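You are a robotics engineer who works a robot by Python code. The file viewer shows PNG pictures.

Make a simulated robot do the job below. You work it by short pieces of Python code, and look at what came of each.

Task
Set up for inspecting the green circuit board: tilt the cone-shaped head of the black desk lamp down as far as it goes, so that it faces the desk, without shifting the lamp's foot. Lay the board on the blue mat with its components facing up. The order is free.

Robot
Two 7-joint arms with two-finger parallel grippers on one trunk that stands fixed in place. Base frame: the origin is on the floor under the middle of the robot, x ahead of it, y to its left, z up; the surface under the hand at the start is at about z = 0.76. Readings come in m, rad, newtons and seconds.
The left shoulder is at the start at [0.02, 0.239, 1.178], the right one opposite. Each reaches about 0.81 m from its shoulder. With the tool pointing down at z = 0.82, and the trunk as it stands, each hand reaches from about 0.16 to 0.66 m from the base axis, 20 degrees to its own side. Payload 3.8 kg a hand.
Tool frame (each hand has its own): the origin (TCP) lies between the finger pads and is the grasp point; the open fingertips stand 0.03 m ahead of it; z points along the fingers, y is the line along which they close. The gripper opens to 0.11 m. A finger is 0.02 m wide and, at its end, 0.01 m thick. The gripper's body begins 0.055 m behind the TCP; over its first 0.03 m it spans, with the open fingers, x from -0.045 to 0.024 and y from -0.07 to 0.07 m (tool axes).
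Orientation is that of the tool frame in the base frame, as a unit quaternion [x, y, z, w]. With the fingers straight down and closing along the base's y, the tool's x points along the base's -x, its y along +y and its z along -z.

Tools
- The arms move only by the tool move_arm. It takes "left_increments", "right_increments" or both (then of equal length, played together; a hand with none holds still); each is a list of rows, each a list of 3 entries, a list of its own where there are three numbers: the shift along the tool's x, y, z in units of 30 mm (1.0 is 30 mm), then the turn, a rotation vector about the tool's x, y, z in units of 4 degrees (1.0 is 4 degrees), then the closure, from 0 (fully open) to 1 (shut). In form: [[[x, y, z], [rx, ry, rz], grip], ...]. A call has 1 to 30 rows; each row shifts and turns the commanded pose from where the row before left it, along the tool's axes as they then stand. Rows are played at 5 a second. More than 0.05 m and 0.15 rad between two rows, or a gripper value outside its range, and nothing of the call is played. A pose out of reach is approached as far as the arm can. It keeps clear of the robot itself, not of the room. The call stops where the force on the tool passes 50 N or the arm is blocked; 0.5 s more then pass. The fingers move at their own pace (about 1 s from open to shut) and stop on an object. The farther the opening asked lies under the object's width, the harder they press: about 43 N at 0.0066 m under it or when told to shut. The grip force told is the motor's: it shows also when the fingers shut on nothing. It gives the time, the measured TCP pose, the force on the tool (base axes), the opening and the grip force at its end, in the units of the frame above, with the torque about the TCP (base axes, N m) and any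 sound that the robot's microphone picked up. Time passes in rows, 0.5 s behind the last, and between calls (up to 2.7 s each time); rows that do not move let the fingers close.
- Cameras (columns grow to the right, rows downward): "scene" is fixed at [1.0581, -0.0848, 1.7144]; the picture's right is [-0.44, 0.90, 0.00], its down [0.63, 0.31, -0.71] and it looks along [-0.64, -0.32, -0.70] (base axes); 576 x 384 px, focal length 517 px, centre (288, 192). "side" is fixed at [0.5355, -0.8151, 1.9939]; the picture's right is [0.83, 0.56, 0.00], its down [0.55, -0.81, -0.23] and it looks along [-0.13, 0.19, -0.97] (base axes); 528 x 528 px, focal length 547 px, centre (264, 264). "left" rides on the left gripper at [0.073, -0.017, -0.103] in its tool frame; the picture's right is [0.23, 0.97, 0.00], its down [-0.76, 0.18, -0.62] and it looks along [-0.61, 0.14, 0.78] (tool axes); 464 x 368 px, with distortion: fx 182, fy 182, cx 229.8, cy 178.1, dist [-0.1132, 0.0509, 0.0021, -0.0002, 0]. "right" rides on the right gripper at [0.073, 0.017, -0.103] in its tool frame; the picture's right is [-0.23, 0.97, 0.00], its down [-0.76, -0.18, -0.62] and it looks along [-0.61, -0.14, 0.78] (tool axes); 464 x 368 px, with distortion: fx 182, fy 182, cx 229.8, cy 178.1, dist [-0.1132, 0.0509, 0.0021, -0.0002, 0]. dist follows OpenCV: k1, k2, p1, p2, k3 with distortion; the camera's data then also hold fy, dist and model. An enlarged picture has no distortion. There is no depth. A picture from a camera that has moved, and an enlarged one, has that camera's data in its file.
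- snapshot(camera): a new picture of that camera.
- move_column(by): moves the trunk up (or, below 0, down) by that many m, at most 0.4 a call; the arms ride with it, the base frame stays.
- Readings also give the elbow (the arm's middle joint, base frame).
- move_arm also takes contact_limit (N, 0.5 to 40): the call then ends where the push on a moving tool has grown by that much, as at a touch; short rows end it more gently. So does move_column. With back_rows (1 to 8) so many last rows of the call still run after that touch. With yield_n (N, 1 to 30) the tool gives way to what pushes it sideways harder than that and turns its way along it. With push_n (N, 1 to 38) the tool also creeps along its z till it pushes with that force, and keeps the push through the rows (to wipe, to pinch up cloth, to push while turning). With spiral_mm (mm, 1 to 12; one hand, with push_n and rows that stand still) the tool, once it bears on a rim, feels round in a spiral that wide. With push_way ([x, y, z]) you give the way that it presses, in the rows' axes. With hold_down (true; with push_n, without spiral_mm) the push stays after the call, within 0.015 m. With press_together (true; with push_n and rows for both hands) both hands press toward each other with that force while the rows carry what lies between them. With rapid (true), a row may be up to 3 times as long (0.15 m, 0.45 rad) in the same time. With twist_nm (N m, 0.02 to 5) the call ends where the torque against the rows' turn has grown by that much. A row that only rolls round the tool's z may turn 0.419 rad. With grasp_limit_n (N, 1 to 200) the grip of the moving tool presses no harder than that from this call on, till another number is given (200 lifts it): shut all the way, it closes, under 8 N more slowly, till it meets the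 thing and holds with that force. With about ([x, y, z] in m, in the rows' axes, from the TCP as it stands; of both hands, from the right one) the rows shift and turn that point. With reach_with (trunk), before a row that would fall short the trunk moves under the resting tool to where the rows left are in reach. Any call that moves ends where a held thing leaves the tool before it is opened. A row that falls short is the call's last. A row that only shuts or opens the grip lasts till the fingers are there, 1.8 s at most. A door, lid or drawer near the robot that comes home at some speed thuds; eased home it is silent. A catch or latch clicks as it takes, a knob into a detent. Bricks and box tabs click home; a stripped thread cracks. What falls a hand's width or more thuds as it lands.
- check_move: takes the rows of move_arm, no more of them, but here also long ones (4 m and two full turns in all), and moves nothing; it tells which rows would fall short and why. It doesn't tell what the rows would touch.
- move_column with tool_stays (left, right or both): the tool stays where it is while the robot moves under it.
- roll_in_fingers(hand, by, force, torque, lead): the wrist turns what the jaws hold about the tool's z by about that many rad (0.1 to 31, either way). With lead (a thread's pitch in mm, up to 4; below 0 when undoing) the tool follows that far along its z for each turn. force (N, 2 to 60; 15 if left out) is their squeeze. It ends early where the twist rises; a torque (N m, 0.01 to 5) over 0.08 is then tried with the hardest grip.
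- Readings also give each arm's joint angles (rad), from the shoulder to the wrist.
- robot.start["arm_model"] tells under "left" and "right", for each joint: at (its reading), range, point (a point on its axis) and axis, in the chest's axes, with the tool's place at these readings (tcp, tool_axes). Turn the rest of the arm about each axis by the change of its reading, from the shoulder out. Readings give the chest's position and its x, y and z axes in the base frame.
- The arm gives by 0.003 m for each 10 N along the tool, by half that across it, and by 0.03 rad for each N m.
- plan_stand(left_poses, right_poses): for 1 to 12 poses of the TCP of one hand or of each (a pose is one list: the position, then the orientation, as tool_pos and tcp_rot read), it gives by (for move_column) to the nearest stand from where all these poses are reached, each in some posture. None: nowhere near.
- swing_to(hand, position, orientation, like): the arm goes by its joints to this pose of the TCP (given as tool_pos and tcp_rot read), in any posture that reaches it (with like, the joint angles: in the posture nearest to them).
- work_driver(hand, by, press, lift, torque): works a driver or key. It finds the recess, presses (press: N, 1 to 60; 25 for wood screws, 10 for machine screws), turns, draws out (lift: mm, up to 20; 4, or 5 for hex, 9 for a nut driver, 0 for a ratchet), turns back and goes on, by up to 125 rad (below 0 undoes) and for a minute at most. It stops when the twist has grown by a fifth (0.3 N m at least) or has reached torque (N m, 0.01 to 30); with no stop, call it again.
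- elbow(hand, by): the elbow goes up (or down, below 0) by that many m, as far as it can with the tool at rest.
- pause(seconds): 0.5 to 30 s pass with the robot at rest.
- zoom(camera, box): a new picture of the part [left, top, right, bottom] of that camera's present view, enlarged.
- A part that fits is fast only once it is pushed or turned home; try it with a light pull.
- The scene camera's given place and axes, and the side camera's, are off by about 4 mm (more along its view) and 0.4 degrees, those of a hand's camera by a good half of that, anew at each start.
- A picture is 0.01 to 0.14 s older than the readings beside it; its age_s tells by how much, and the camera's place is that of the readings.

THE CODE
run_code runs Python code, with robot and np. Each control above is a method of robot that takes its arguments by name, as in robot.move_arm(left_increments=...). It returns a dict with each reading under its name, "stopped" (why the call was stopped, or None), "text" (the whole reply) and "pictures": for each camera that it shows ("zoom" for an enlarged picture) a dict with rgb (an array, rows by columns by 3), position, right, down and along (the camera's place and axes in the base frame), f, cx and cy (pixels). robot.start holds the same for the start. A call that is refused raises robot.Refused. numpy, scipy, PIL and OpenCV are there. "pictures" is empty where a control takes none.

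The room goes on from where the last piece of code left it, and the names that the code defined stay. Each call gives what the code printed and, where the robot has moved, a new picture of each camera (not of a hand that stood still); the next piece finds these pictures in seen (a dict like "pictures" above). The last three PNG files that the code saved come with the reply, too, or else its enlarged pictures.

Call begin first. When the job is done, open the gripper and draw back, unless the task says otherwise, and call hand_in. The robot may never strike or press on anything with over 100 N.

Request:
begin()

```text
The code runs in /workdir/runs/start0.
time: 0.0
left_tool_pos: [0.4212, -0.0049, 1.1297]
left_tcp_rot: [-0.002, 1.0, 0.0, 0.0]
left_force: [0.9, 0.2, 0.4]
left_moment: [0.0, -0.02, 0.02]
left_grip_width: 0.1099
left_gripper_force: 0.1
left_joint angles: [1.618, 0.148, -1.185, 1.518, 1.599, -1.963, 1.386]
left_elbow: [0.3414, 0.2585, 1.2064]
right_tool_pos: [0.4049, -0.4197, 1.12]
right_tcp_rot: [0.0, 1.0, 0.001, 0.0]
right_force: [-0.5, 0.6, 0.8]
right_moment: [0.0, -0.02, -0.01]
right_grip_width: 0.1101
right_gripper_force: 0.0
right_joint angles: [-0.408, 2.147, 0.41, 1.74, 2.08, -1.428, 0.367]
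right_elbow: [0.1179, -0.5062, 1.3398]
trunk travel left (down, up): [-0.275, 0.295]
chest position: [0.0006, -0.0, 1.1786]
chest axes: [[1.0, -0.0004, 0.0], [0.0004, 1.0, 0.0], [0.0, 0.0, 1.0]]
at 0 s; pictures: scene, right, left, side
```

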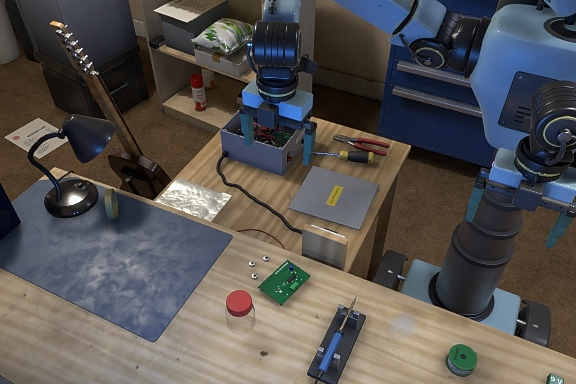

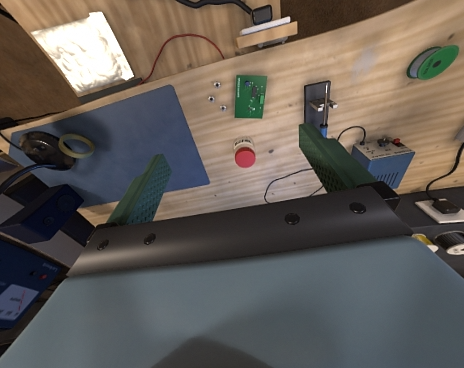

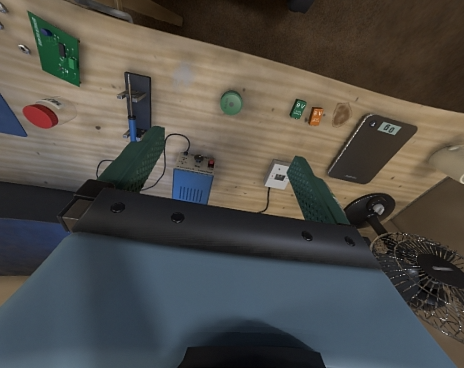

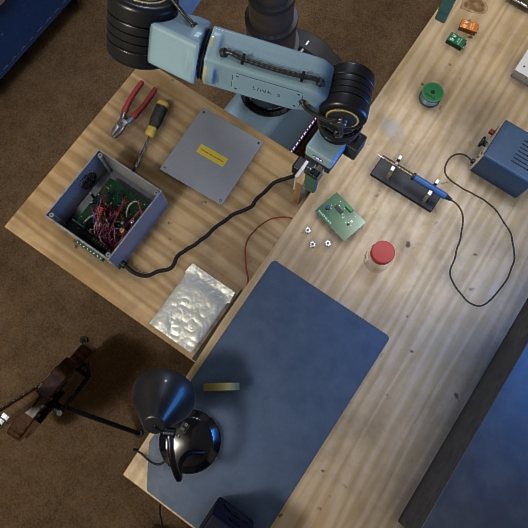

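```python
from PIL import Image
import json
print({k:v for k,v in robot.start.items() if k not in ('pictures','text')})
def sv(p,name):
    Image.fromarray(p['rgb']).save(name)
z1=robot.zoom(camera='scene',box=[10,100,140,230]); sv(z1['pictures']['zoom'],'a.png')
z2=robot.zoom(camera='side',box=[110,350,250,490]); sv(z2['pictures']['zoom'],'b.png')
z3=robot.zoom(camera='scene',box=[220,235,330,345]); sv(z3['pictures']['zoom'],'c.png')
print({k:v for k,v in z1['pictures']['zoom'].items() if k!='rgb'}, z1['pictures']['zoom']['rgb'].shape)
```

```text
{'stopped': None, 'time': 0.0, 'left_tool_pos': [0.4212, -0.0049, 1.1297], 'left_tcp_rot': [-0.002, 1.0, 0.0, 0.0], 'left_force': [0.9, 0.2, 0.4], 'left_moment': [0.0, -0.02, 0.02], 'left_grip_width': 0.1099, 'left_gripper_force': 0.1, 'left_joint angles': [1.618, 0.148, -1.185, 1.518, 1.599, -1.963, 1.386], 'left_elbow': [0.3414, 0.2585, 1.2064], 'right_tool_pos': [0.4049, -0.4197, 1.12], 'right_tcp_rot': [0.0, 1.0, 0.001, 0.0], 'right_force': [-0.5, 0.6, 0.8], 'right_moment': [0.0, -0.02, -0.01], 'right_grip_width': 0.1101, 'right_gripper_force': 0.0, 'right_joint angles': [-0.408, 2.147, 0.41, 1.74, 2.08, -1.428, 0.367], 'right_elbow': [0.1179, -0.5062, 1.3398], 'trunk travel left (down, up)': [-0.275, 0.295], 'chest position': [0.0006, -0.0, 1.1786], 'chest axes': [[1.0, -0.0004, 0.0], [0.0004, 1.0, 0.0], [0.0, 0.0, 1.0]], 'arm_model': {'left': {'at': [1.61792, 0.1487, -1.18578, 1.51826, 1.59959, -1.96419, 1.38597], 'range': [[-1.15192, 2.96706], [-0.40143, 2.56563], [-2.56563, 2.56563], [0.03491, 2.51327], [-2.86234, 2.86234], [-2.00713, 2.00713], [-3.00197, 3.00197]], 'point': [[0.02, 0.1698, 0.0], [0.02, 0.2388, 0.0], [0.1155, 0.2531, 0.0045], [0.342, 0.2594, 0.0263], [0.3873, 0.1788, 0.0636], [0.4219, -0.0049, 0.1412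], [0.4219, -0.0049, 0.0862]], 'axis': [[0.0, -1.0, 0.0], [-0.047, 0.0, 0.9989], [-0.9879, -0.1481, -0.0465], [0.0991, -0.3714, -0.9232], [-0.1711, 0.9076, -0.3835], [-0.9827, -0.1852, 0.0001], [0.0001, 0.0001, 1.0]], 'slides': [False, False, False, False, False, False, False], 'tcp': [0.4219, -0.0049, -0.0488], 'tool_axes': [[-1.0, -0.0014, 0.0001], [-0.0014, 1.0, -0.0001], [-0.0001, -0.0001, -1.0]]}, 'right': {'at': [-0.40893, 2.14745, 0.4098, 1.74062, 2.08096, -1.42785, 0.36722], 'range': [[-1.15192, 2.96706], [-0.40143, 2.56563], [-2.56563, 2.56563], [0.03491, 2.51327], [-2.86234, 2.86234], [-2.00713, 2.00713], [-3.00197, 3.00197]], 'point': [[0.02, -0.1698, 0.0], [0.02, -0.2388, 0.0], [0.041, -0.3199, 0.0484], [0.1187, -0.5027, 0.1596], [0.2179, -0.4921, 0.1603], [0.4048, -0.4201, 0.1316], [0.4048, -0.4201, 0.0766]], 'axis': [[0.0, -1.0, 0.0], [-0.9175, 0.0, 0.3976], [0.2168, -0.8383, 0.5002], [-0.0598, 0.5, 0.8639], [0.9237, 0.3557, -0.1419], [0.3594, -0.9332, -0.0001], [0.0004, 0.0003, -1.0]], 'slides': [False, False, False, False, False, False, False], 'tcp': [0.4049, -0.4201, -0.0584], 'tool_axes': [[-1.0, -0.0003, -0.0004], [-0.0003, 1.0, 0.0003], [0.0004, 0.0003, -1.0]]}}}
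{'position': array([ 1.0581, -0.0848,  1.7144]), 'right': array([-0.4421,  0.897 ,  0.    ]), 'down': array([ 0.6289,  0.31  , -0.713 ]), 'along': array([-0.6395, -0.3152, -0.7012]), 'f': 1528.4, 'cx': 850.7, 'cy': 271.8, 'age_s': 0.075} (384, 576, 3)
at 0 s; pictures: a.png, b.png, c.png
```

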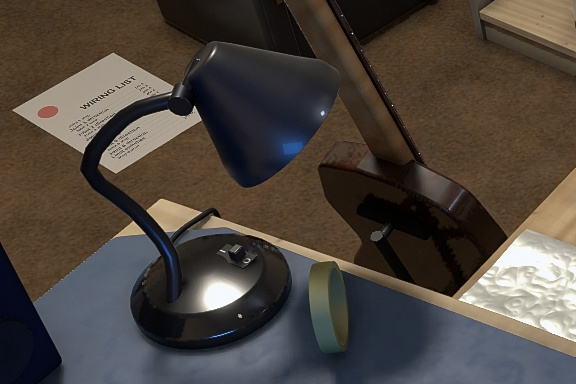

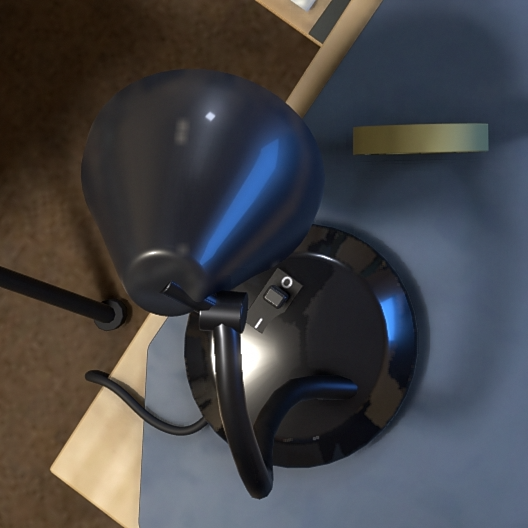

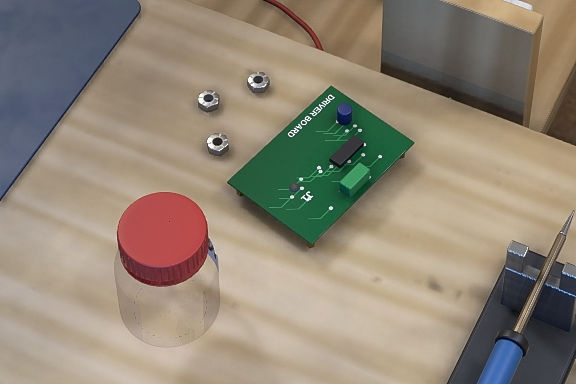

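```python
import cv2
from scipy.spatial.transform import Rotation as R
np.set_printoptions(precision=4,suppress=True)
def ray(p,uv):
    u,v=uv
    if 'dist' in p and p['dist'] is not None:
        K=np.array([[p['f'],0,p['cx']],[0,p.get('fy',p['f']),p['cy']],[0,0,1.]])
        xy=cv2.undistortPointsIter(np.array([[[u,v]]],float),K,np.array(p['dist'],float),None,None,(3,100,1e-9))[0,0]
    else:
        xy=((u-p['cx'])/p['f'],(v-p['cy'])/p['f'])
    d=np.array(p['along'])+xy[0]*np.array(p['right'])+xy[1]*np.array(p['down'])
    return np.array(p['position']),d/np.linalg.norm(d)
def onz(p,uv,z):
    o,d=ray(p,uv); return o+d*(z-o[2])/d[2]
def tri(*pairs):
    A=np.zeros((3,3));b=np.zeros(3);rs=[]
    for p,uv in pairs:
        o,d=ray(p,uv);M=np.eye(3)-np.outer(d,d);A+=M;b+=M@o;rs.append((o,M))
    X=np.linalg.solve(A,b)
    return X,[round(float(np.linalg.norm(M@(X-o))),4) for o,M in rs]
def proj(p,X):
    X=np.atleast_2d(X)-np.array(p['position'])
    c=np.stack([X@np.array(p['right']),X@np.array(p['down']),X@np.array(p['along'])],1)
    if 'dist' in p and p['dist'] is not None:
        K=np.array([[p['f'],0,p['cx']],[0,p.get('fy',p['f']),p['cy']],[0,0,1.]])
        return cv2.projectPoints(c,np.zeros(3),np.zeros(3),K,np.array(p['dist'],float))[0][:,0]
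    return np.stack([p['cx']+p['f']*c[:,0]/c[:,2],p['cy']+p['f']*c[:,1]/c[:,2]],1)
def zoom(cam,box,name=None):
    p=robot.zoom(camera=cam,box=[int(b) for b in box])['pictures']['zoom']
    if name: sv(p,name)
    return p
P0=robot.start['pictures']
print({k:v for k,v in P0['right'].items() if k!='rgb'})
Z1=z1['pictures']['zoom'];Z2=z2['pictures']['zoom'];Z3=z3['pictures']['zoom']
Z4=zoom('side',[295,180,405,290],'a.png')
Z5=zoom('right',[200,60,290,130],'b.png')
Z6=zoom('scene',[25,105,125,175],'c.png')
print('hinge',tri((Z1,(181,99)),(Z2,(223,310))))
print('switch',tri((Z1,(235,248)),(Z2,(275,297))))
print('neck base',tri((Z1,(174,298)),(Z2,(352,388))))
print('tape top',tri((Z1,(322,263)),(Z2,(405,139))))
```

```text
{'position': array([ 0.3314, -0.4035,  1.2225]), 'right': array([0.2273, 0.9738, 0.0003]), 'down': array([ 0.761 , -0.1778,  0.6237]), 'along': array([ 0.6075, -0.1415, -0.7816]), 'f': 182.0, 'cx': 229.8, 'cy': 178.1, 'fy': 182.0, 'dist': array([-0.1132,  0.0509,  0.0021, -0.0002,  0.    ]), 'model': 'radial', 'age_s': 0.027}
hinge (array([ 0.4375, -0.9699,  0.9734]), [0.0042, 0.0042])
switch (array([ 0.4406, -0.9717,  0.8141]), [0.0034, 0.0034])
neck base (array([ 0.5021, -0.9878,  0.8016]), [0.0025, 0.0025])
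tape top (array([ 0.4515, -0.8597,  0.8527]), [0.0009, 0.0009])
at 0 s; pictures: a.png, b.png, c.png
```

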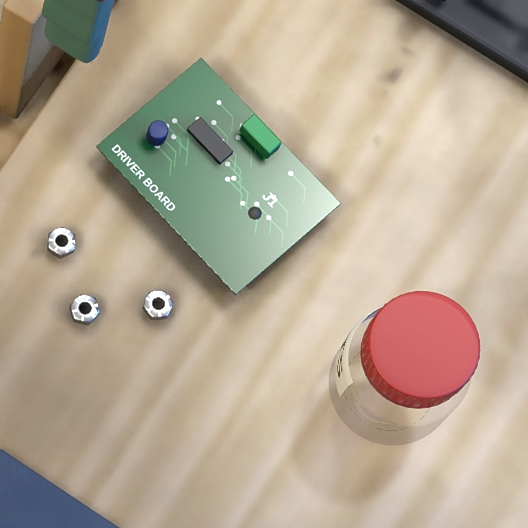

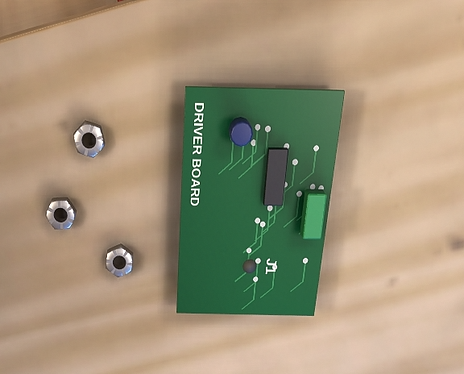

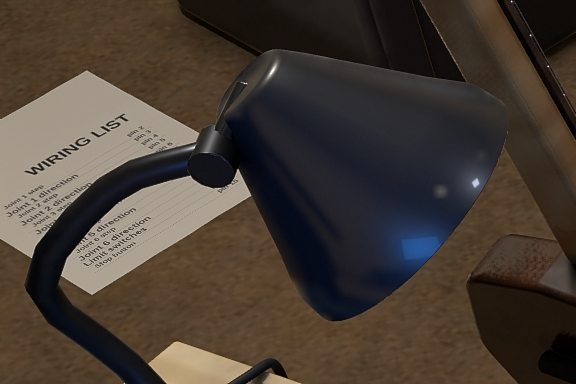

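```python
c3=[(332,86),(414,143),(311,243),(227,182)]
c4=[(97,146),(202,58),(340,203),(235,294)]
c5=[(186,86),(345,90),(314,316),(177,313)]
B=[]
for a,b,c in zip(c3,c4,c5):
    X,e=tri((Z3,a),(Z4,b),(Z5,c)); B.append(X); print(X,e, tri((Z3,a),(Z5,c))[0], tri((Z4,b),(Z5,c))[0])
B=np.array(B); print(B.mean(0),[np.linalg.norm(B[i]-B[(i+1)%4]) for i in range(4)])
for a,b,c in [((258,81),(62,241),(89,139)),((208,99),(85,308),(61,214)),((217,143),(158,304),(119,261))]:
    print('nut',tri((Z3,a),(Z4,b),(Z5,c)))
print('jar',tri((Z3,(162,229)),(Z4,(424,342))))
S=P0['scene'];D=P0['side'];Rr=P0['right']
print('mat',tri((S,(233,235)),(D,(274,260)),(Rr,(172,84))),tri((S,(155,342)),(D,(389,338)),(Rr,(210,183))))
for uv in [(149,440),(148,490),(200,527),(268,527)]: print(onz(D,uv,0.76))
print('desk corner',onz(D,(123,474),0.76), tri((Z1,(162,199)),(Z2,(51,469))))
```

```text
[ 0.3996 -0.4062  0.7767] [0.0038, 0.0022, 0.0041] [ 0.398  -0.4071  0.7747] [ 0.3991 -0.4027  0.7666]
[ 0.4172 -0.3391  0.7768] [0.004, 0.0025, 0.0045] [ 0.4155 -0.3398  0.7751] [ 0.4172 -0.3332  0.7618]
[ 0.5131 -0.3642  0.7769] [0.004, 0.0019, 0.0041] [ 0.512  -0.3648  0.776 ] [ 0.5143 -0.3601  0.7671]
[ 0.4959 -0.4314  0.7759] [0.0041, 0.0016, 0.0038] [ 0.4951 -0.4323  0.7745] [ 0.4964 -0.4285  0.7686]
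[ 0.4565 -0.3852  0.7766] [np.float64(0.06933187543614684), np.float64(0.09910654939799718), np.float64(0.069351578706551), np.float64(0.0995884532052308)]
nut (array([ 0.4114, -0.4541,  0.7683]), [0.0045, 0.0022, 0.0043])
nut (array([ 0.4393, -0.4762,  0.7685]), [0.0047, 0.002, 0.0042])
nut (array([ 0.4673, -0.4544,  0.7676]), [0.0044, 0.0021, 0.004])
jar (array([ 0.5829, -0.4253,  0.8483]), [0.0015, 0.0015])
mat (array([ 0.3851, -0.5576,  0.7675]), [0.0059, 0.0027, 0.0058]) (array([ 0.6985, -0.5595,  0.761 ]), [0.0037, 0.002, 0.0039])
[ 0.3867 -1.0367  0.76  ]
[ 0.4456 -1.1186  0.76  ]
[ 0.5785 -1.1154  0.76  ]
[ 0.6956 -1.0359  0.76  ]
desk corner [ 0.3825 -1.123   0.76  ] (array([ 0.3882, -1.1231,  0.7685]), [0.0041, 0.0041])
at 0 s; pictures: none, as the robot has not moved
```

```python
st={'last':robot.start,'g':0.0}
def pose(r=None):
    r=r or st['last']; return np.array(r['right_tool_pos']),R.from_quat(r['right_tcp_rot'])
def rows_to(p0,R0,way,g,step=0.02,astep=0.1):
    rows=[]
    for p1,R1 in way:
        p1=np.array(p1,float)
        rv=(R0.inv()*R1).as_rotvec()
        n=int(max(1,np.ceil(np.linalg.norm(p1-p0)/step),np.ceil(np.linalg.norm(rv)/astep)))
        for i in range(n):
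            Rc=R0*R.from_rotvec(rv*i/n)
            rows.append([list(map(float,Rc.inv().apply((p1-p0)/n)/0.03)),list(map(float,np.degrees(rv/n)/4)),float(g)])
        p0,R0=p1,R1
    return rows
def show(r):
    print('t',r.get('time'),'stop',r['stopped'],'pos',r['right_tool_pos'],'q',r['right_tcp_rot'],'F',r['right_force'],'M',r['right_moment'],'w',r['right_grip_width'],'gf',r['right_gripper_force'])
    for k in r:
        if 'sound' in k or 'heard' in k: print(k,r[k])
def mv(rows,quiet=False,**kw):
    r=robot.move_arm(right_increments=rows,**kw); st['last']=r; st['g']=rows[-1][2]
    if not quiet: show(r)
    return r
def go(p,Rt=None,g=None,step=0.02,astep=0.1,**kw):
    p0,R0=pose()
    Rt=R0 if Rt is None else Rt
    g=st['g'] if g is None else g
    rows=rows_to(p0,R0,[(p,Rt)],g,step,astep)
    for i in range(0,len(rows),30):
        r=mv(rows[i:i+30],**kw)
        if r['stopped']: break
    return r
def chk(way,g=0.0,step=0.2,astep=1.0):
    p0,R0=pose(); rows=rows_to(p0,R0,way,g,step,astep)
    return robot.check_move(right_increments=rows)['text']
Rdown=R.from_quat([0,1,0,0])
def Rz(d): return R.from_euler('z',d,degrees=True)
Rb=Rz(-14.6)*Rdown
print(chk([([0.456,-0.385,0.90],Rb),([0.456,-0.385,0.79],Rb)]))
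r=go([0.456,-0.385,0.90],Rb)
print(r['text'])
```

```text
right hand would fall short: row 3 (row 3: joint 1, 2 at its end (1 is at the shoulder); short by 0.038 m and 0.0 rad; another posture of the arm reaches the last pose; with reach_with the robot looks for a place from which the rows are in reach)
t 3.0 stop None pos [0.4562, -0.3855, 0.9006] q [0.128, 0.992, 0.0, -0.001] F [1.0, -0.1, 1.3] M [0.02, -0.03, 0.01] w 0.1101 gf 0.2
time: 3.0
left_tool_pos: [0.4209, -0.005, 1.1299]
left_tcp_rot: [-0.002, 1.0, 0.0, 0.0]
left_force: [0.5, 1.4, -0.2]
left_moment: [0.0, -0.04, 0.0]
left_grip_width: 0.1099
left_gripper_force: 0.0
left_joint angles: [1.618, 0.148, -1.185, 1.518, 1.599, -1.963, 1.386]
left_elbow: [0.3414, 0.2585, 1.2064]
right_tool_pos: [0.4562, -0.3855, 0.9006]
right_tcp_rot: [0.128, 0.992, 0.0, -0.001]
right_force: [1.0, -0.1, 1.3]
right_moment: [0.02, -0.03, 0.01]
right_grip_width: 0.1101
right_gripper_force: 0.2
right_joint angles: [-1.04, 2.332, 0.44, 1.628, 1.99, -0.873, 0.712]
right_elbow: [0.2321, -0.462, 1.2719]
right joints allow a turn about the tool's z of: [2.443, -3.665]
trunk travel left (down, up): [-0.275, 0.295]
chest position: [0.0003, -0.0001, 1.1786]
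chest axes: [[1.0, 0.0, 0.0003], [0.0, 1.0, 0.0001], [-0.0003, -0.0001, 1.0]]
at 3 s; pictures: scene, right, side
```

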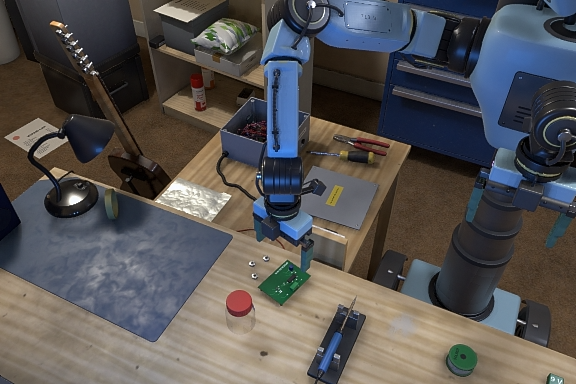

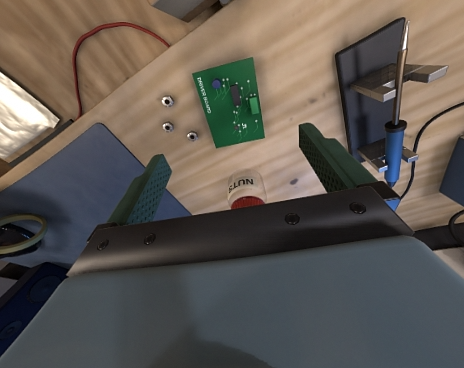

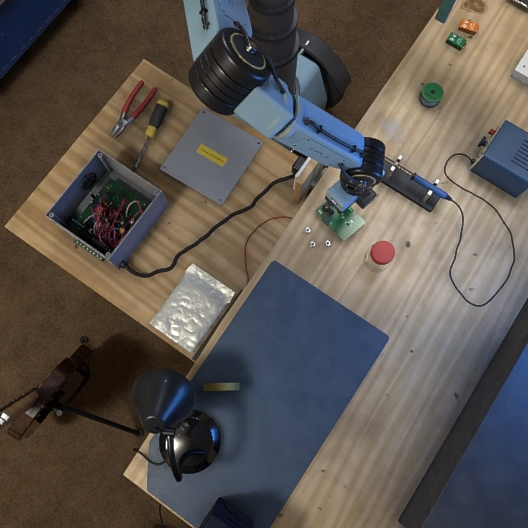

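```python
Z7=zoom('right',[150,45,290,160],'a.png')
Z8=zoom('scene',[270,195,380,285],'b.png')
Z9=zoom('side',[270,135,360,225],'c.png')
```

```text
at 3 s; pictures: a.png, b.png, c.png
```

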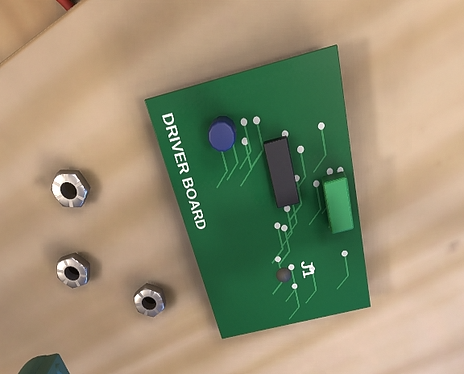

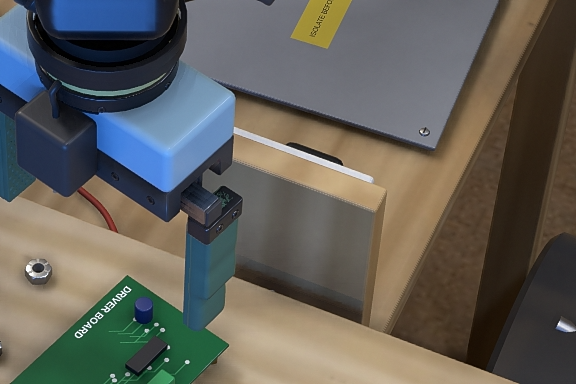

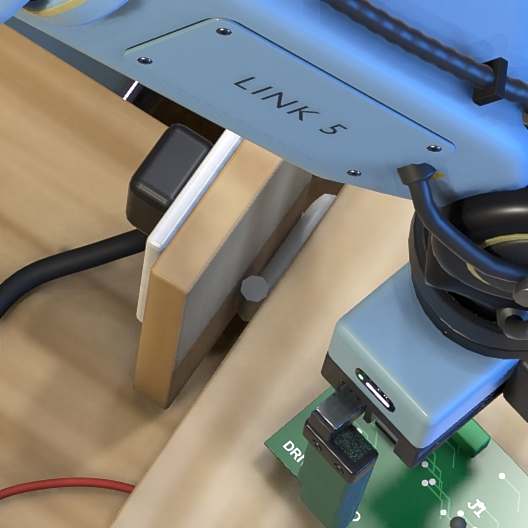

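```python
c7=[(145,99),(337,45),(371,307),(222,338)]
B=[]
for a,b,c,d in zip(c3,c4,c5,c7):
    X,e=tri((Z5,c),(Z7,d)); print(X,e,tri((Z3,a),(Z7,d)),tri((Z4,b),(Z7,d)))
for z in (0.765,0.77,0.775):
    B=np.array([onz(Z7,d,z) for d in c7]); print(z,B.mean(0),[round(np.linalg.norm(B[i]-B[(i+1)%4]),4) for i in range(4)], np.degrees(np.arctan2(*(B[2]+B[3]-B[0]-B[1])[[1,0]])))
print('panel',tri((S,(302,230)),(Z9,(187,290))), onz(Z8,(376,212),0.85))
for way in ([([0.456,-0.385,0.79],Rb)],):
    print(chk(way,step=0.02))
print(robot.plan_stand(right_poses=[[0.456,-0.385,0.79]+list(Rb.as_quat()),[0.50,-0.65,0.79]+list(Rb.as_quat())]))
```

```text
[ 0.3976 -0.4037  0.7683] [0.0001, 0.0001] (array([ 0.3982, -0.4068,  0.7732]), [0.0041, 0.0041]) (array([ 0.3992, -0.4031,  0.7697]), [0.0016, 0.0016])
[ 0.4166 -0.3341  0.7607] [0.0001, 0.0001] (array([ 0.4166, -0.3391,  0.7765]), [0.0042, 0.0042]) (array([ 0.4173, -0.3338,  0.7645]), [0.0012, 0.0012])
[ 0.5122 -0.3605  0.7731] [0.0007, 0.0007] (array([ 0.5127, -0.3641,  0.7758]), [0.0043, 0.0043]) (array([ 0.5147, -0.3603,  0.7694]), [0.0002, 0.0002])
[ 0.4952 -0.4287  0.7712] [0.0004, 0.0004] (array([ 0.4956, -0.4324,  0.7728]), [0.004, 0.004]) (array([ 0.4965, -0.4288,  0.7702]), [0.0005, 0.0005])
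0.765 [ 0.4574 -0.3826  0.765 ] [np.float64(0.0724), np.float64(0.1042), np.float64(0.0728), np.float64(0.104)] -14.50656258817773
0.77 [ 0.456  -0.3819  0.77  ] [np.float64(0.0709), np.float64(0.102), np.float64(0.0713), np.float64(0.1018)] -14.506562588177697
0.775 [ 0.4546 -0.3812  0.775 ] [np.float64(0.0694), np.float64(0.0998), np.float64(0.0697), np.float64(0.0996)] -14.506562588177742
panel (array([ 0.3529, -0.3943,  0.8403]), [0.0032, 0.0032]) [ 0.3603 -0.29    0.85  ]
right hand would fall short: row 5, 6 (row 5: joint 1, 2 at its end (1 is at the shoulder); short by 0.02 m and 0.0 rad; another posture of the arm reaches the last pose; with reach_with the robot looks for a place from which the rows are in reach)
{'stopped': None, 'text': 'by: None', 'by': None, 'pictures': {}}
at 3 s; pictures: scene, side
```

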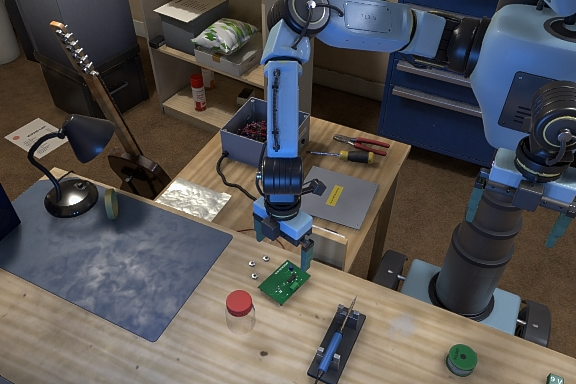

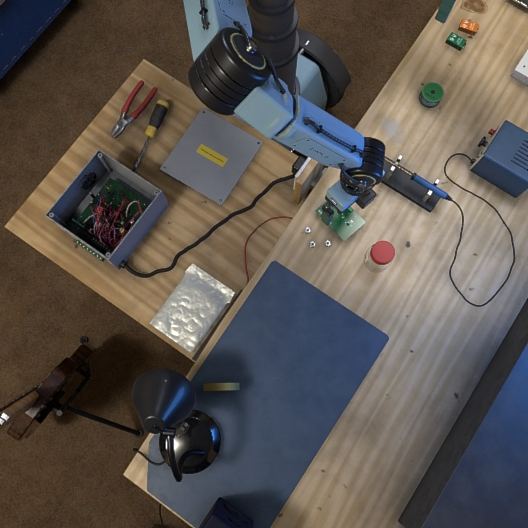

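```python
from scipy.optimize import least_squares
AM=robot.start['arm_model']['right']
def fk(q,chest=np.array([0,0,1.1786])):
    pts=np.array(AM['point'],float);ax=np.array(AM['axis'],float);ax/=np.linalg.norm(ax,axis=1)[:,None]
    Rm=np.eye(3);t=np.zeros(3);P=[]
    for i in range(7):
        P.append(Rm@pts[i]+t+chest)
        Ri=R.from_rotvec(ax[i]*(q[i]-AM['at'][i])).as_matrix()
        t=Rm@(pts[i]-Ri@pts[i])+t;Rm=Rm@Ri
    return Rm@np.array(AM['tcp'])+t+chest,R.from_matrix(Rm@np.array(AM['tool_axes']).T),np.array(P)
lo,hi=np.array(AM['range']).T
def ik(p,Rt,q0,cz=1.1786,w=0.002):
    ch=np.array([0,0,cz])
    def f(q):
        a,b,_=fk(q,ch); return np.r_[a-p,0.2*(b*Rt.inv()).as_rotvec(),w*(q-q0)*0.2]
    s=least_squares(f,np.clip(q0,lo+0.03,hi-0.03),bounds=(lo+0.02,hi-0.02))
    return s.x,np.linalg.norm(s.fun[:6]),fk(s.x,ch)[2]
qn=np.array(st['last']['right_joint angles'])
print(fk(qn)[0],fk(qn)[1].as_quat(),fk(qn)[2])
for cz in (1.1786,1.10,1.03,0.98):
    for p,Rt in [([0.456,-0.382,0.792],Rb),([0.456,-0.382,0.88],Rb),([0.465,-0.635,0.795],Rb),([0.47,-0.65,0.795],Rb),([0.47,-0.65,0.85],Rb)]:
        q,e,P=ik(np.array(p),Rt,qn,cz); print(cz,p,q.round(2),round(e,4),P[3])
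```

```text
[ 0.457  -0.3852  0.9006] [ 0.1289  0.9917 -0.0008  0.0001] [[ 0.02   -0.1698  1.1786]
 [ 0.02   -0.2388  1.1786]
 [ 0.0776 -0.3088  1.2124]
 [ 0.2332 -0.4636  1.2728]
 [ 0.3176 -0.4525  1.2207]
 [ 0.457  -0.3848  1.0906]
 [ 0.4569 -0.3849  1.0356]]
1.1786 [0.456, -0.382, 0.792] [-1.13  2.55  0.13  1.65  2.22 -0.4   0.62] 0.0355 [ 0.276  -0.4166  1.2664]
1.1786 [0.456, -0.382, 0.88] [-1.09  2.35  0.44  1.62  1.98 -0.83  0.72] 0.0 [ 0.2411 -0.4599  1.2629]
1.1786 [0.465, -0.635, 0.795] [-1.13  2.23  0.    1.22  2.57 -0.54 -0.16] 0.0714 [ 0.2109 -0.4941  1.2356]
1.1786 [0.47, -0.65, 0.795] [-1.13  2.22  0.    1.19  2.58 -0.54 -0.18] 0.0788 [ 0.208  -0.4965  1.2342]
1.1786 [0.47, -0.65, 0.85] [-1.13  2.26  0.    1.07  2.68 -0.71 -0.26] 0.0487 [ 0.2184 -0.4874  1.2391]
1.1 [0.456, -0.382, 0.792] [-1.11  2.36  0.43  1.6   1.99 -0.8   0.72] 0.0 [ 0.2454 -0.4568  1.1808]
1.1 [0.456, -0.382, 0.88] [-0.89  2.31  0.44  1.67  2.03 -0.99  0.7 ] 0.0 [ 0.213  -0.4689  1.2212]
1.1 [0.465, -0.635, 0.795] [-1.13  2.29  0.    1.03  2.71 -0.8  -0.26] 0.0294 [ 0.2255 -0.4808  1.1638]
1.1 [0.47, -0.65, 0.795] [-1.13  2.28  0.    1.    2.71 -0.8  -0.28] 0.0378 [ 0.2224 -0.4837  1.1624]
1.1 [0.47, -0.65, 0.85] [-1.13  2.32  0.    0.85  2.77 -1.01 -0.33] 0.0173 [ 0.2306 -0.4757  1.1662]
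1.03 [0.456, -0.382, 0.792] [-0.94  2.32  0.44  1.67  2.01 -0.96  0.71] 0.0 [ 0.2192 -0.4674  1.1436]
1.03 [0.456, -0.382, 0.88] [-0.74  2.3   0.47  1.67  2.09 -1.15  0.67] 0.0 [ 0.1913 -0.471   1.177 ]
1.03 [0.465, -0.635, 0.795] [-1.13  2.34  0.    0.82  2.79 -1.08 -0.33] 0.0039 [ 0.2354 -0.4706  1.0985]
1.03 [0.47, -0.65, 0.795] [-1.13  2.33  0.    0.8   2.79 -1.06 -0.35] 0.0129 [ 0.2326 -0.4737  1.0971]
1.03 [0.47, -0.65, 0.85] [-1.13  2.35  0.01  0.63  2.82 -1.27 -0.38] 0.0013 [ 0.2388 -0.467   1.1   ]
0.98 [0.456, -0.382, 0.792] [-0.82  2.3   0.45  1.68  2.05 -1.07  0.69] 0.0 [ 0.2025 -0.4705  1.1137]
0.98 [0.456, -0.382, 0.88] [-0.66  2.3   0.49  1.63  2.13 -1.27  0.65] 0.0 [ 0.1793 -0.469   1.1427]
0.98 [0.465, -0.635, 0.795] [-1.12  2.17  0.54  0.78  2.23 -1.32 -0.15] 0.0 [ 0.2054 -0.4972  1.0408]
0.98 [0.47, -0.65, 0.795] [-1.13  2.35  0.    0.65  2.82 -1.25 -0.38] 0.0021 [ 0.2383 -0.4675  1.0498]
0.98 [0.47, -0.65, 0.85] [-1.13  2.24  0.56  0.56  2.27 -1.48 -0.26] 0.0 [ 0.2223 -0.4824  1.0476]
at 3 s; pictures: none, as the robot has not moved
```

```python
qB=np.array([1.6,0.8,-1.9,1.4,1.8,-1.0,0.5])
for cz in (1.1786,1.10,1.03):
    for p,Rt in [([0.456,-0.382,0.792],Rb),([0.456,-0.382,0.88],Rb),([0.465,-0.635,0.795],Rb),([0.47,-0.65,0.795],Rb),([0.47,-0.65,0.85],Rb),([0.38,-0.58,1.1],Rdown)]:
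        q,e,P=ik(np.array(p),Rt,qB,cz); print(cz,p,q.round(2),round(e,4),P[3])
Z10=zoom('side',[125,360,215,450],'a.png')
```

```text
1.1786 [0.456, -0.382, 0.792] [ 1.49  0.94 -2.09  1.47  1.58 -0.98  0.8 ] 0.0 [ 0.2287 -0.4844  1.1472]
1.1786 [0.456, -0.382, 0.88] [ 1.67  1.04 -2.05  1.62  1.61 -1.18  0.81] 0.0 [ 0.2072 -0.503   1.1835]
1.1786 [0.465, -0.635, 0.795] [ 1.17  0.78 -1.69  0.19  1.92 -1.21 -0.37] 0.0026 [ 0.2499 -0.4436  1.0783]
1.1786 [0.47, -0.65, 0.795] [ 1.16  0.79 -1.6   0.19  1.83 -1.19 -0.38] 0.0124 [ 0.2475 -0.4467  1.0794]
1.1786 [0.47, -0.65, 0.85] [ 1.29  0.81 -1.73  0.19  1.89 -1.31 -0.39] 0.0016 [ 0.2529 -0.452   1.1068]
1.1786 [0.38, -0.58, 1.1] [ 2.    1.41 -1.72  1.42  1.6  -1.85  0.01] 0.0 [ 0.0938 -0.5528  1.2075]
1.1 [0.456, -0.382, 0.792] [ 1.65  1.03 -2.06  1.6   1.6  -1.15  0.81] 0.0 [ 0.2093 -0.5015  1.1015]
1.1 [0.456, -0.382, 0.88] [ 1.81  1.08 -1.99  1.67  1.66 -1.36  0.81] 0.0 [ 0.1929 -0.5109  1.1303]
1.1 [0.465, -0.635, 0.795] [ 1.45  1.01 -1.91  0.65  1.89 -1.26 -0.15] 0.0 [ 0.2127 -0.497   1.0673]
1.1 [0.47, -0.65, 0.795] [ 1.39  0.9  -1.85  0.37  1.93 -1.31 -0.3 ] 0.0 [ 0.2377 -0.4734  1.0511]
1.1 [0.47, -0.65, 0.85] [ 1.56  0.99 -1.91  0.56  1.87 -1.38 -0.21] 0.0 [ 0.2195 -0.4936  1.0875]
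1.1 [0.38, -0.58, 1.1] [ 2.3   1.3  -1.9   1.29  1.64 -1.99 -0.03] 0.0 [ 0.1096 -0.5425  1.1677]
1.03 [0.456, -0.382, 0.792] [ 1.78  1.08 -2.    1.66  1.65 -1.32  0.81] 0.0 [ 0.1956 -0.5098  1.0548]
1.03 [0.456, -0.382, 0.88] [ 1.93  1.09 -1.93  1.67  1.73 -1.52  0.8 ] 0.0 [ 0.1867 -0.5115  1.0819]
1.03 [0.465, -0.635, 0.795] [ 1.65  1.08 -1.95  0.76  1.82 -1.39 -0.09] 0.0 [ 0.1977 -0.5095  1.0326]
1.03 [0.47, -0.65, 0.795] [ 1.6   1.   -1.92  0.58  1.85 -1.41 -0.2 ] 0.0 [ 0.2168 -0.4959  1.0253]
1.03 [0.47, -0.65, 0.85] [ 1.73  1.02 -1.94  0.6   1.81 -1.51 -0.18] 0.0 [ 0.2123 -0.4985  1.0506]
1.03 [0.38, -0.58, 1.1] [ 2.64  1.11 -2.31  1.1   1.83 -1.99 -0.13] 0.0 [ 0.1164 -0.5179  1.163 ]
at 3 s; pictures: a.png
```

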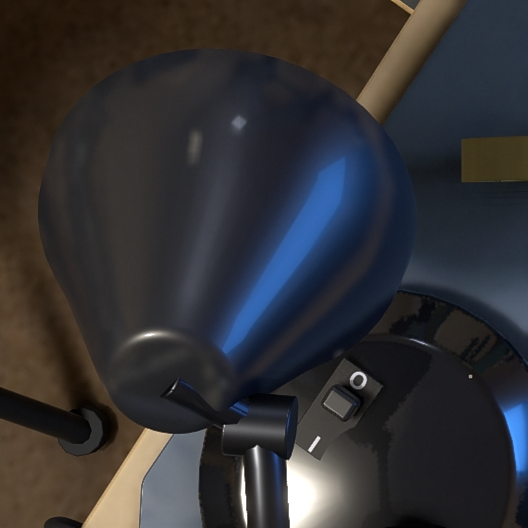

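```python
FOOT_S_BOX=[28,166,124,230]; FOOT_D_BOX=[146,395,236,485]
FS0=zoom('scene',FOOT_S_BOX,'a.png'); FD0=zoom('side',FOOT_D_BOX,'b.png')
SC0=P0['scene']['rgb'].copy(); SD0=P0['side']['rgb'].copy()
r=go([0.44,-0.42,1.05],Rdown)
r=go([0.38,-0.56,1.08],Rdown)
qn=np.array(r['right_joint angles']);print(qn)
qT,e,P=ik(np.array([0.38,-0.56,1.08]),Rdown,np.array([1.9,1.4,-1.7,1.45,1.6,-1.8,0.0]));print(qT,e)
for s in np.linspace(0,1,7):
    a,b,P=fk(qn+(qT-qn)*s); print(a,b.apply([0,0,1]),P[3])
```

```text
t 5.0 stop None pos [0.4406, -0.4206, 1.0516] q [0.0, 1.0, 0.0, 0.002] F [0.0, 0.0, -0.8] M [-0.02, -0.02, -0.04] w 0.1101 gf 0.1
t 7.0 stop None pos [0.3784, -0.5596, 1.0789] q [-0.001, 1.0, -0.001, 0.0] F [0.2, -0.5, -0.3] M [0.03, -0.02, -0.02] w 0.1101 gf 0.1
[-0.311  1.887  0.269  1.522  1.873 -1.531  0.035]
[ 1.9185  1.436  -1.6841  1.517   1.6053 -1.8042  0.0823] 1.555051847258488e-07
[ 0.3786 -0.5604  1.0793] [-0.0003 -0.0011 -1.    ] [ 0.0801 -0.5428  1.2725]
[ 0.3425 -0.5961  1.0779] [ 0.0128  0.0168 -0.9998] [ 0.0449 -0.5523  1.2556]
[ 0.3223 -0.6087  1.0618] [ 0.018   0.0634 -0.9978] [ 0.0272 -0.5587  1.2286]
[ 0.3222 -0.6031  1.0447] [ 0.0158  0.1084 -0.994 ] [ 0.0283 -0.5617  1.2018]
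[ 0.338  -0.5871  1.0384] [ 0.0071  0.1233 -0.9923] [ 0.0446 -0.5616  1.1848]
[ 0.3606 -0.57    1.0498] [-0.0011  0.0888 -0.996 ] [ 0.0682 -0.559   1.1837]
[ 0.38 -0.56  1.08] [-0.  0. -1.] [ 0.0892 -0.5544  1.2002]
at 7 s; pictures: scene, right, side, a.png, b.png
```

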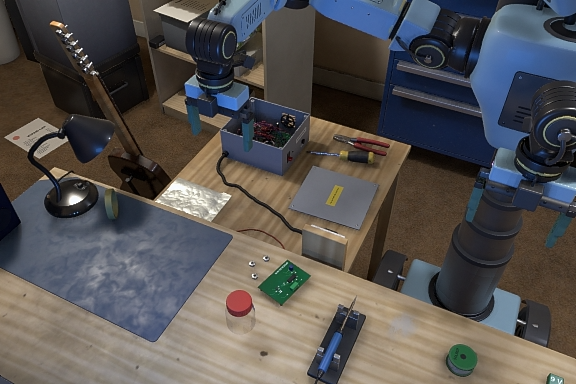

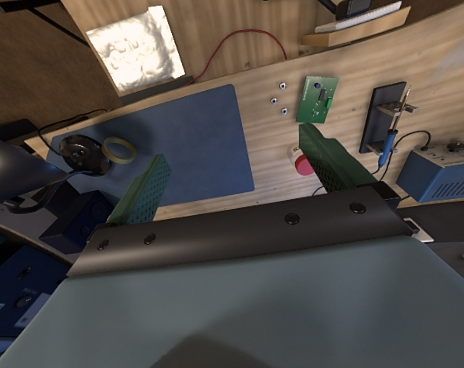

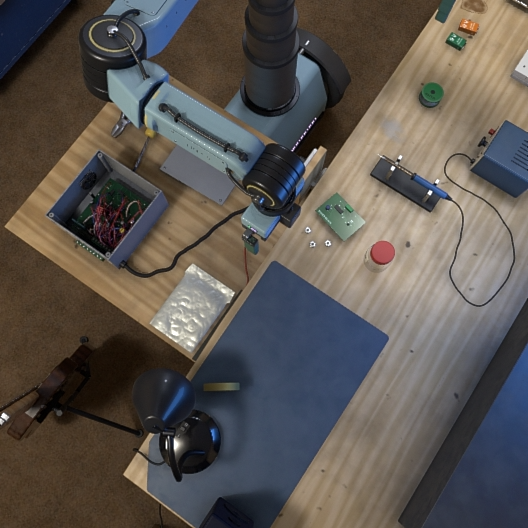

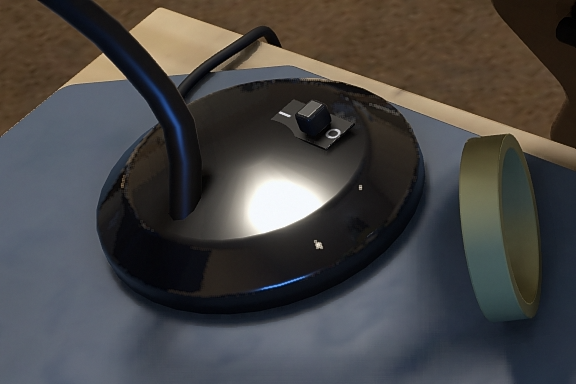

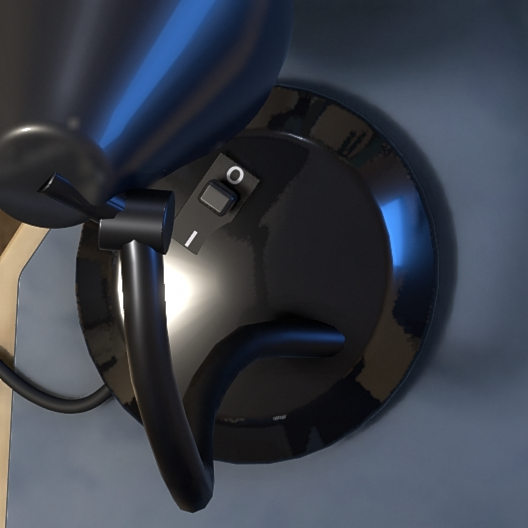

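```python
r=robot.swing_to(hand='right',position=[0.38,-0.56,1.08],orientation=[0,1,0,0],like=[float(x) for x in qT]); st['last']=r; show(r); print(r['right_joint angles'])
r=robot.move_column(by=-0.10); st['last']=r; show(r); print(r['chest position'],r['left_tool_pos'])
print(chk([([0.456,-0.382,0.92],Rb),([0.456,-0.382,0.79],Rb),([0.456,-0.382,0.87],Rb),([0.47,-0.65,0.87],Rb),([0.47,-0.65,0.79],Rb)],step=0.04))
```

```text
t 11.6 stop None pos [0.3811, -0.5601, 1.0796] q [0.0, 1.0, -0.001, 0.0] F [0.3, -0.4, 0.0] M [-0.04, 0.0, -0.01] w 0.1101 gf 0.1
[1.011, 1.395, -0.688, 1.534, 1.459, -1.895, 0.079]
t 13.4 stop None pos [0.3808, -0.5601, 0.9819] q [0.0, 1.0, -0.001, 0.001] F [-0.6, 0.6, -1.7] M [-0.01, 0.01, -0.02] w 0.1101 gf 0.0
[-0.0008, -0.0001, 1.0971] [0.4218, -0.0055, 1.0299]
every row is in reach
at 13 s; pictures: scene, right, left, side
```

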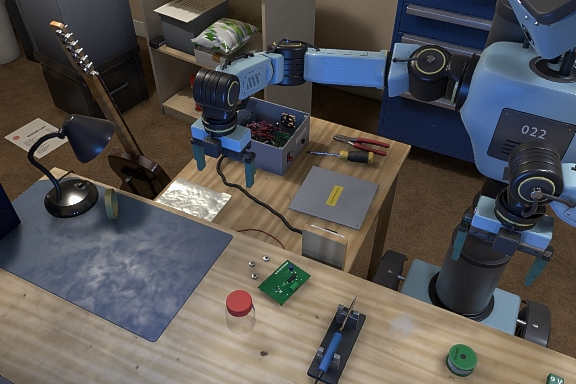

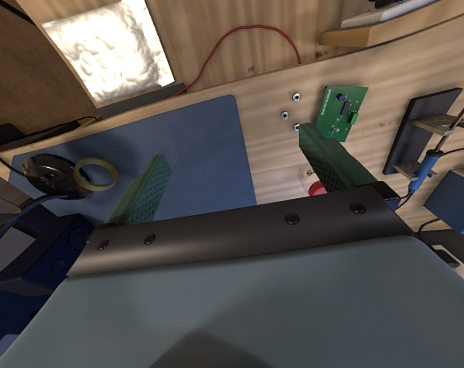

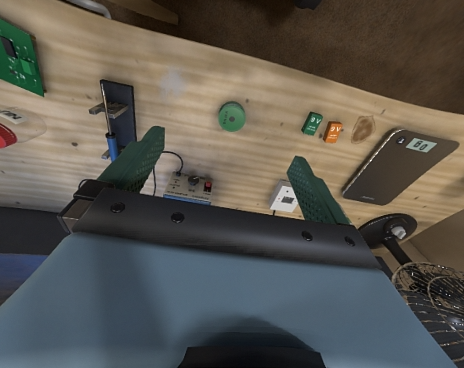

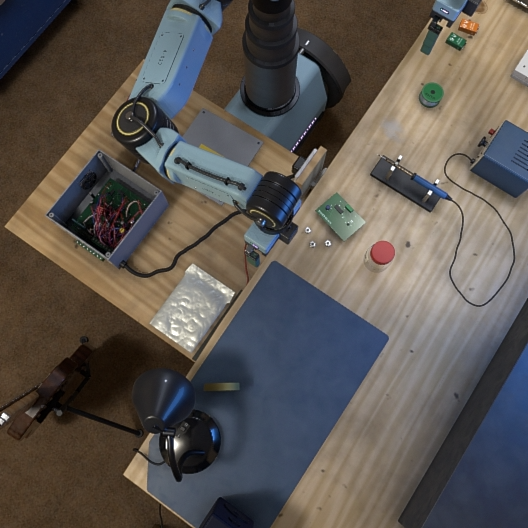

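```python
r=go([0.456,-0.382,0.93],Rb,g=0.2)
r=go([0.456,-0.382,0.83],Rb,g=0.2,step=0.012)
print(r['right_joint angles'],r['right_elbow'],r['chest position'])
Z11=zoom('right',[130,50,330,210],'a.png')
Z12=zoom('scene',[230,220,350,315],'b.png')
```

```text
t 16.1 stop None pos [0.4553, -0.3808, 0.9283] q [0.126, 0.992, -0.002, 0.0] F [0.3, 0.7, -0.1] M [-0.03, -0.02, 0.0] w 0.0879 gf 0.1
t 18.2 stop None pos [0.4554, -0.3817, 0.8312] q [0.127, 0.992, 0.003, -0.003] F [-0.3, -1.0, -0.4] M [0.0, -0.02, -0.03] w 0.0879 gf 0.1
[0.942, 1.025, -0.949, 1.641, 1.272, -1.655, 0.759] [0.1811, -0.4999, 1.0055] [-0.0008, 0.0003, 1.1013]
at 18 s; pictures: scene, right, side, a.png, b.png
```

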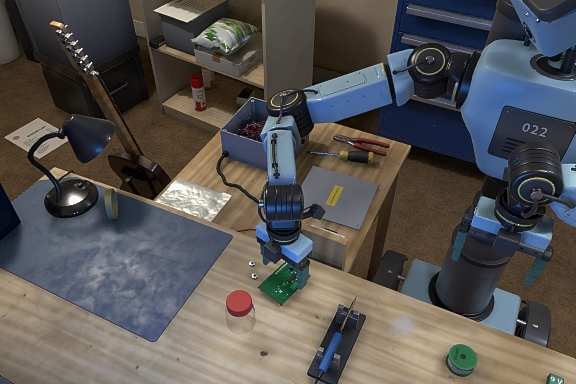

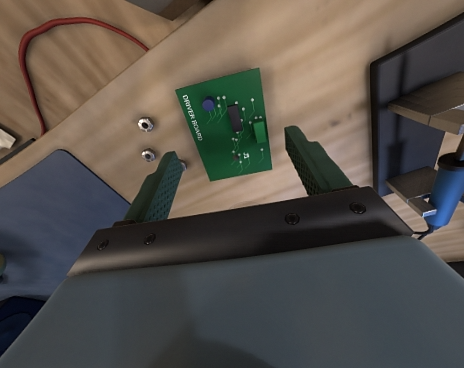

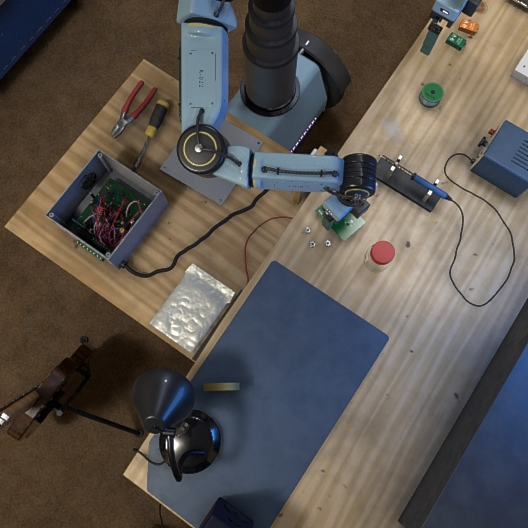

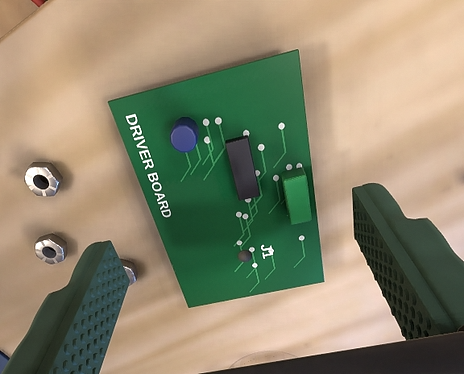

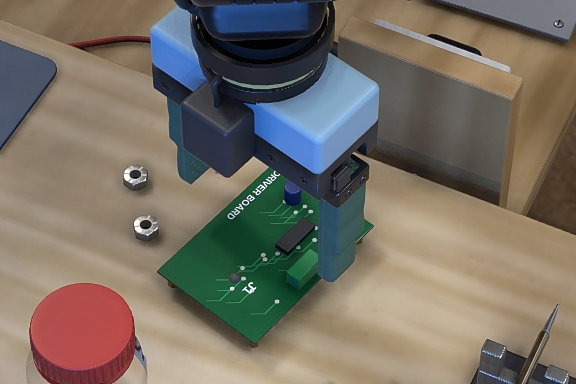

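```python
c11=[(108,101),(299,50),(325,282),(189,307)]
B=[]
for a,b in zip(c7,c11):
    X,e=tri((Z7,a),(Z11,b)); print(X,e)
p,Rt=pose()
for z in (0.768,0.771,0.774):
    B=np.array([onz(Z11,d,z) for d in c11]); print(z,B.mean(0),[round(float(np.linalg.norm(B[i]-B[(i+1)%4])),4) for i in range(4)], np.degrees(np.arctan2(*(B[2]+B[3]-B[0]-B[1])[[1,0]])))
    print(Rt.inv().apply(B-p))
for uv in [(42,179),(50,247),(125,270)]: print('nut',Rt.inv().apply(onz(Z11,uv,0.766)-p))
print('tips',proj(Z11,p+Rt.apply([[0.01,0.044,0.03],[-0.01,0.044,0.03],[0.01,-0.044,0.03],[-0.01,-0.044,0.03]])))
```

```text
[ 0.3979 -0.4066  0.7559] [0.0002, 0.0002]
[ 0.4139 -0.3343  0.7817] [0.0014, 0.0014]
[ 0.5137 -0.3588  0.7718] [0.0013, 0.0013]
[ 0.4977 -0.4291  0.7678] [0.0009, 0.0009]
0.768 [ 0.4569 -0.3801  0.768 ] [0.0731, 0.1044, 0.073, 0.1043] -14.344139774749936
[[ 0.0508 -0.0352  0.0634]
 [ 0.0506  0.0379  0.0637]
 [-0.0538  0.0383  0.063 ]
 [-0.0535 -0.0347  0.0627]]
0.771 [ 0.4557 -0.3795  0.771 ] [0.0718, 0.1025, 0.0717, 0.1024] -14.344139774749953
[[ 0.0512 -0.0342  0.0604]
 [ 0.051   0.0376  0.0607]
 [-0.0515  0.038   0.0601]
 [-0.0512 -0.0337  0.0597]]
0.774 [ 0.4545 -0.3789  0.774 ] [0.0705, 0.1006, 0.0704, 0.1005] -14.344139774749957
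[[ 0.0516 -0.0332  0.0574]
 [ 0.0514  0.0372  0.0577]
 [-0.0492  0.0376  0.0571]
 [-0.0489 -0.0328  0.0567]]
nut [ 0.0283 -0.0765  0.065 ]
nut [-0.0033 -0.0902  0.0647]
nut [-0.0243 -0.0599  0.0647]
tips [[343.5902 190.6352]
 [346.4957 239.4729]
 [109.768  240.7684]
 [129.8628 282.1338]]
at 18 s; pictures: none, as the robot has not moved
```

```python
pg=np.array([0.4555,-0.380,0.803])
r=go(pg,Rb,step=0.008)
r=go([pg[0],pg[1],0.786],Rb,step=0.002,contact_limit=3)
print(r['text'][:200])
Z12=zoom('scene',[245,240,335,310],'b.png')
```

```text
t 19.5 stop None pos [0.4557, -0.381, 0.8022] q [0.126, 0.992, 0.001, 0.004] F [-0.1, -0.3, 0.3] M [-0.02, 0.03, 0.03] w 0.0879 gf 0.0
t 21.8 stop stopped in row 9 (right hand): the force on the tool changed by as much as was asked; the commanded pose now lies on the row's line, as far along as the tool got pos [0.4548, -0.38, 0.7898] q [0.127, 0.992, 0.0, 0.0] F [-0.9, -0.2, 0.8] M [0.08, -0.03, -0.01] w 0.0879 gf 0.1
time: 21.8
left_tool_pos: [0.4223, -0.0047, 1.0304]
left_tcp_rot: [-0.002, 1.0, 0.0, 0.0]
left_force: [0.3, 0.2, 0.0]
left_moment: [0.03, -0.01, -0.03]
left_grip_width: 0.1099
left_gripper_force: 0.0
at 22 s; pictures: scene, right, side, b.png
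```

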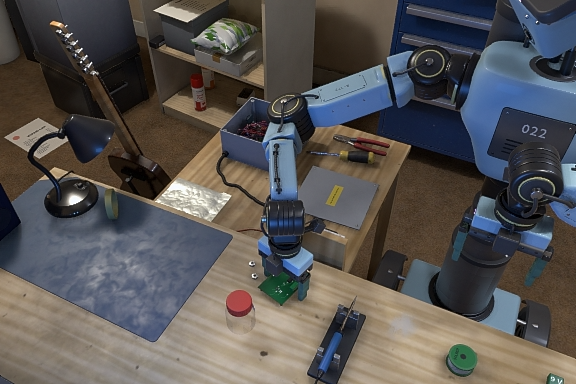

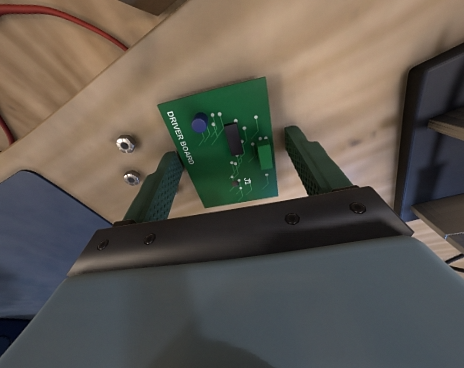

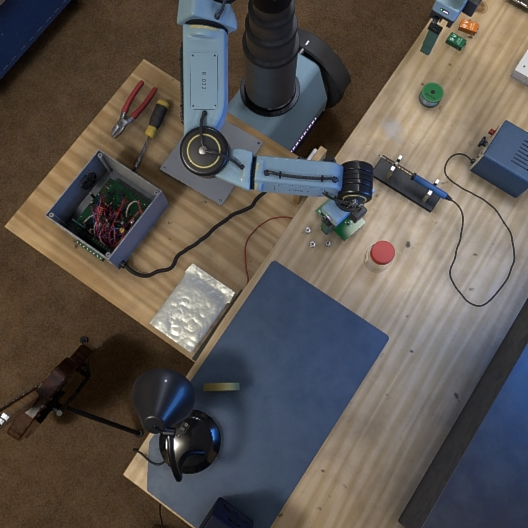

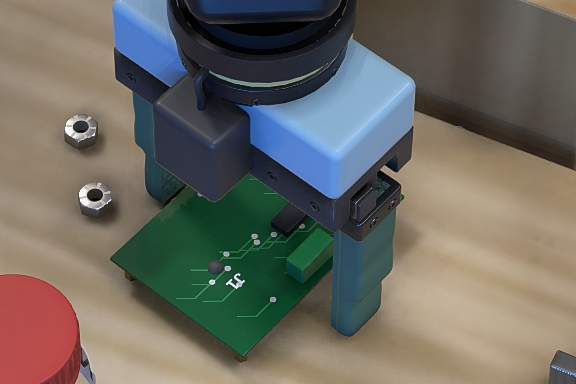

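```python
r=go([0.4548,-0.3815,0.7915],Rb)
r=mv([[[0,0,0],[0,0,0],1.0]]*3,grasp_limit_n=14)
r=mv([[[0,0,0],[0,0,0],1.0]]*3)
Z13=zoom('right',[130,60,330,220],'a.png')
p,_=pose()
r=go(p+[0,0,0.02],Rb,step=0.005)
Z14=zoom('right',[130,60,330,220],'c.png')
Z12=zoom('scene',[245,240,335,310],'b.png')
```

```text
t 22.2 stop None pos [0.4535, -0.3803, 0.7904] q [0.127, 0.992, -0.001, 0.0] F [0.9, -0.4, -0.2] M [0.0, -0.02, -0.02] w 0.0879 gf 0.0
t 24.4 stop None pos [0.4554, -0.3816, 0.7923] q [0.127, 0.992, 0.0, 0.0] F [0.0, -0.2, -0.3] M [0.03, 0.0, 0.02] w 0.0694 gf 12.5
t 25.1 stop None pos [0.4554, -0.3816, 0.7923] q [0.127, 0.992, 0.0, 0.0] F [-0.2, -0.6, -0.4] M [0.01, 0.0, 0.01] w 0.0694 gf 11.7
t 26.4 stop None pos [0.4555, -0.3817, 0.8115] q [0.127, 0.992, -0.001, 0.0] F [-0.7, -0.1, 0.0] M [0.01, 0.0, -0.01] w 0.0694 gf 11.8
at 26 s; pictures: scene, right, side, a.png, c.png, b.png
```

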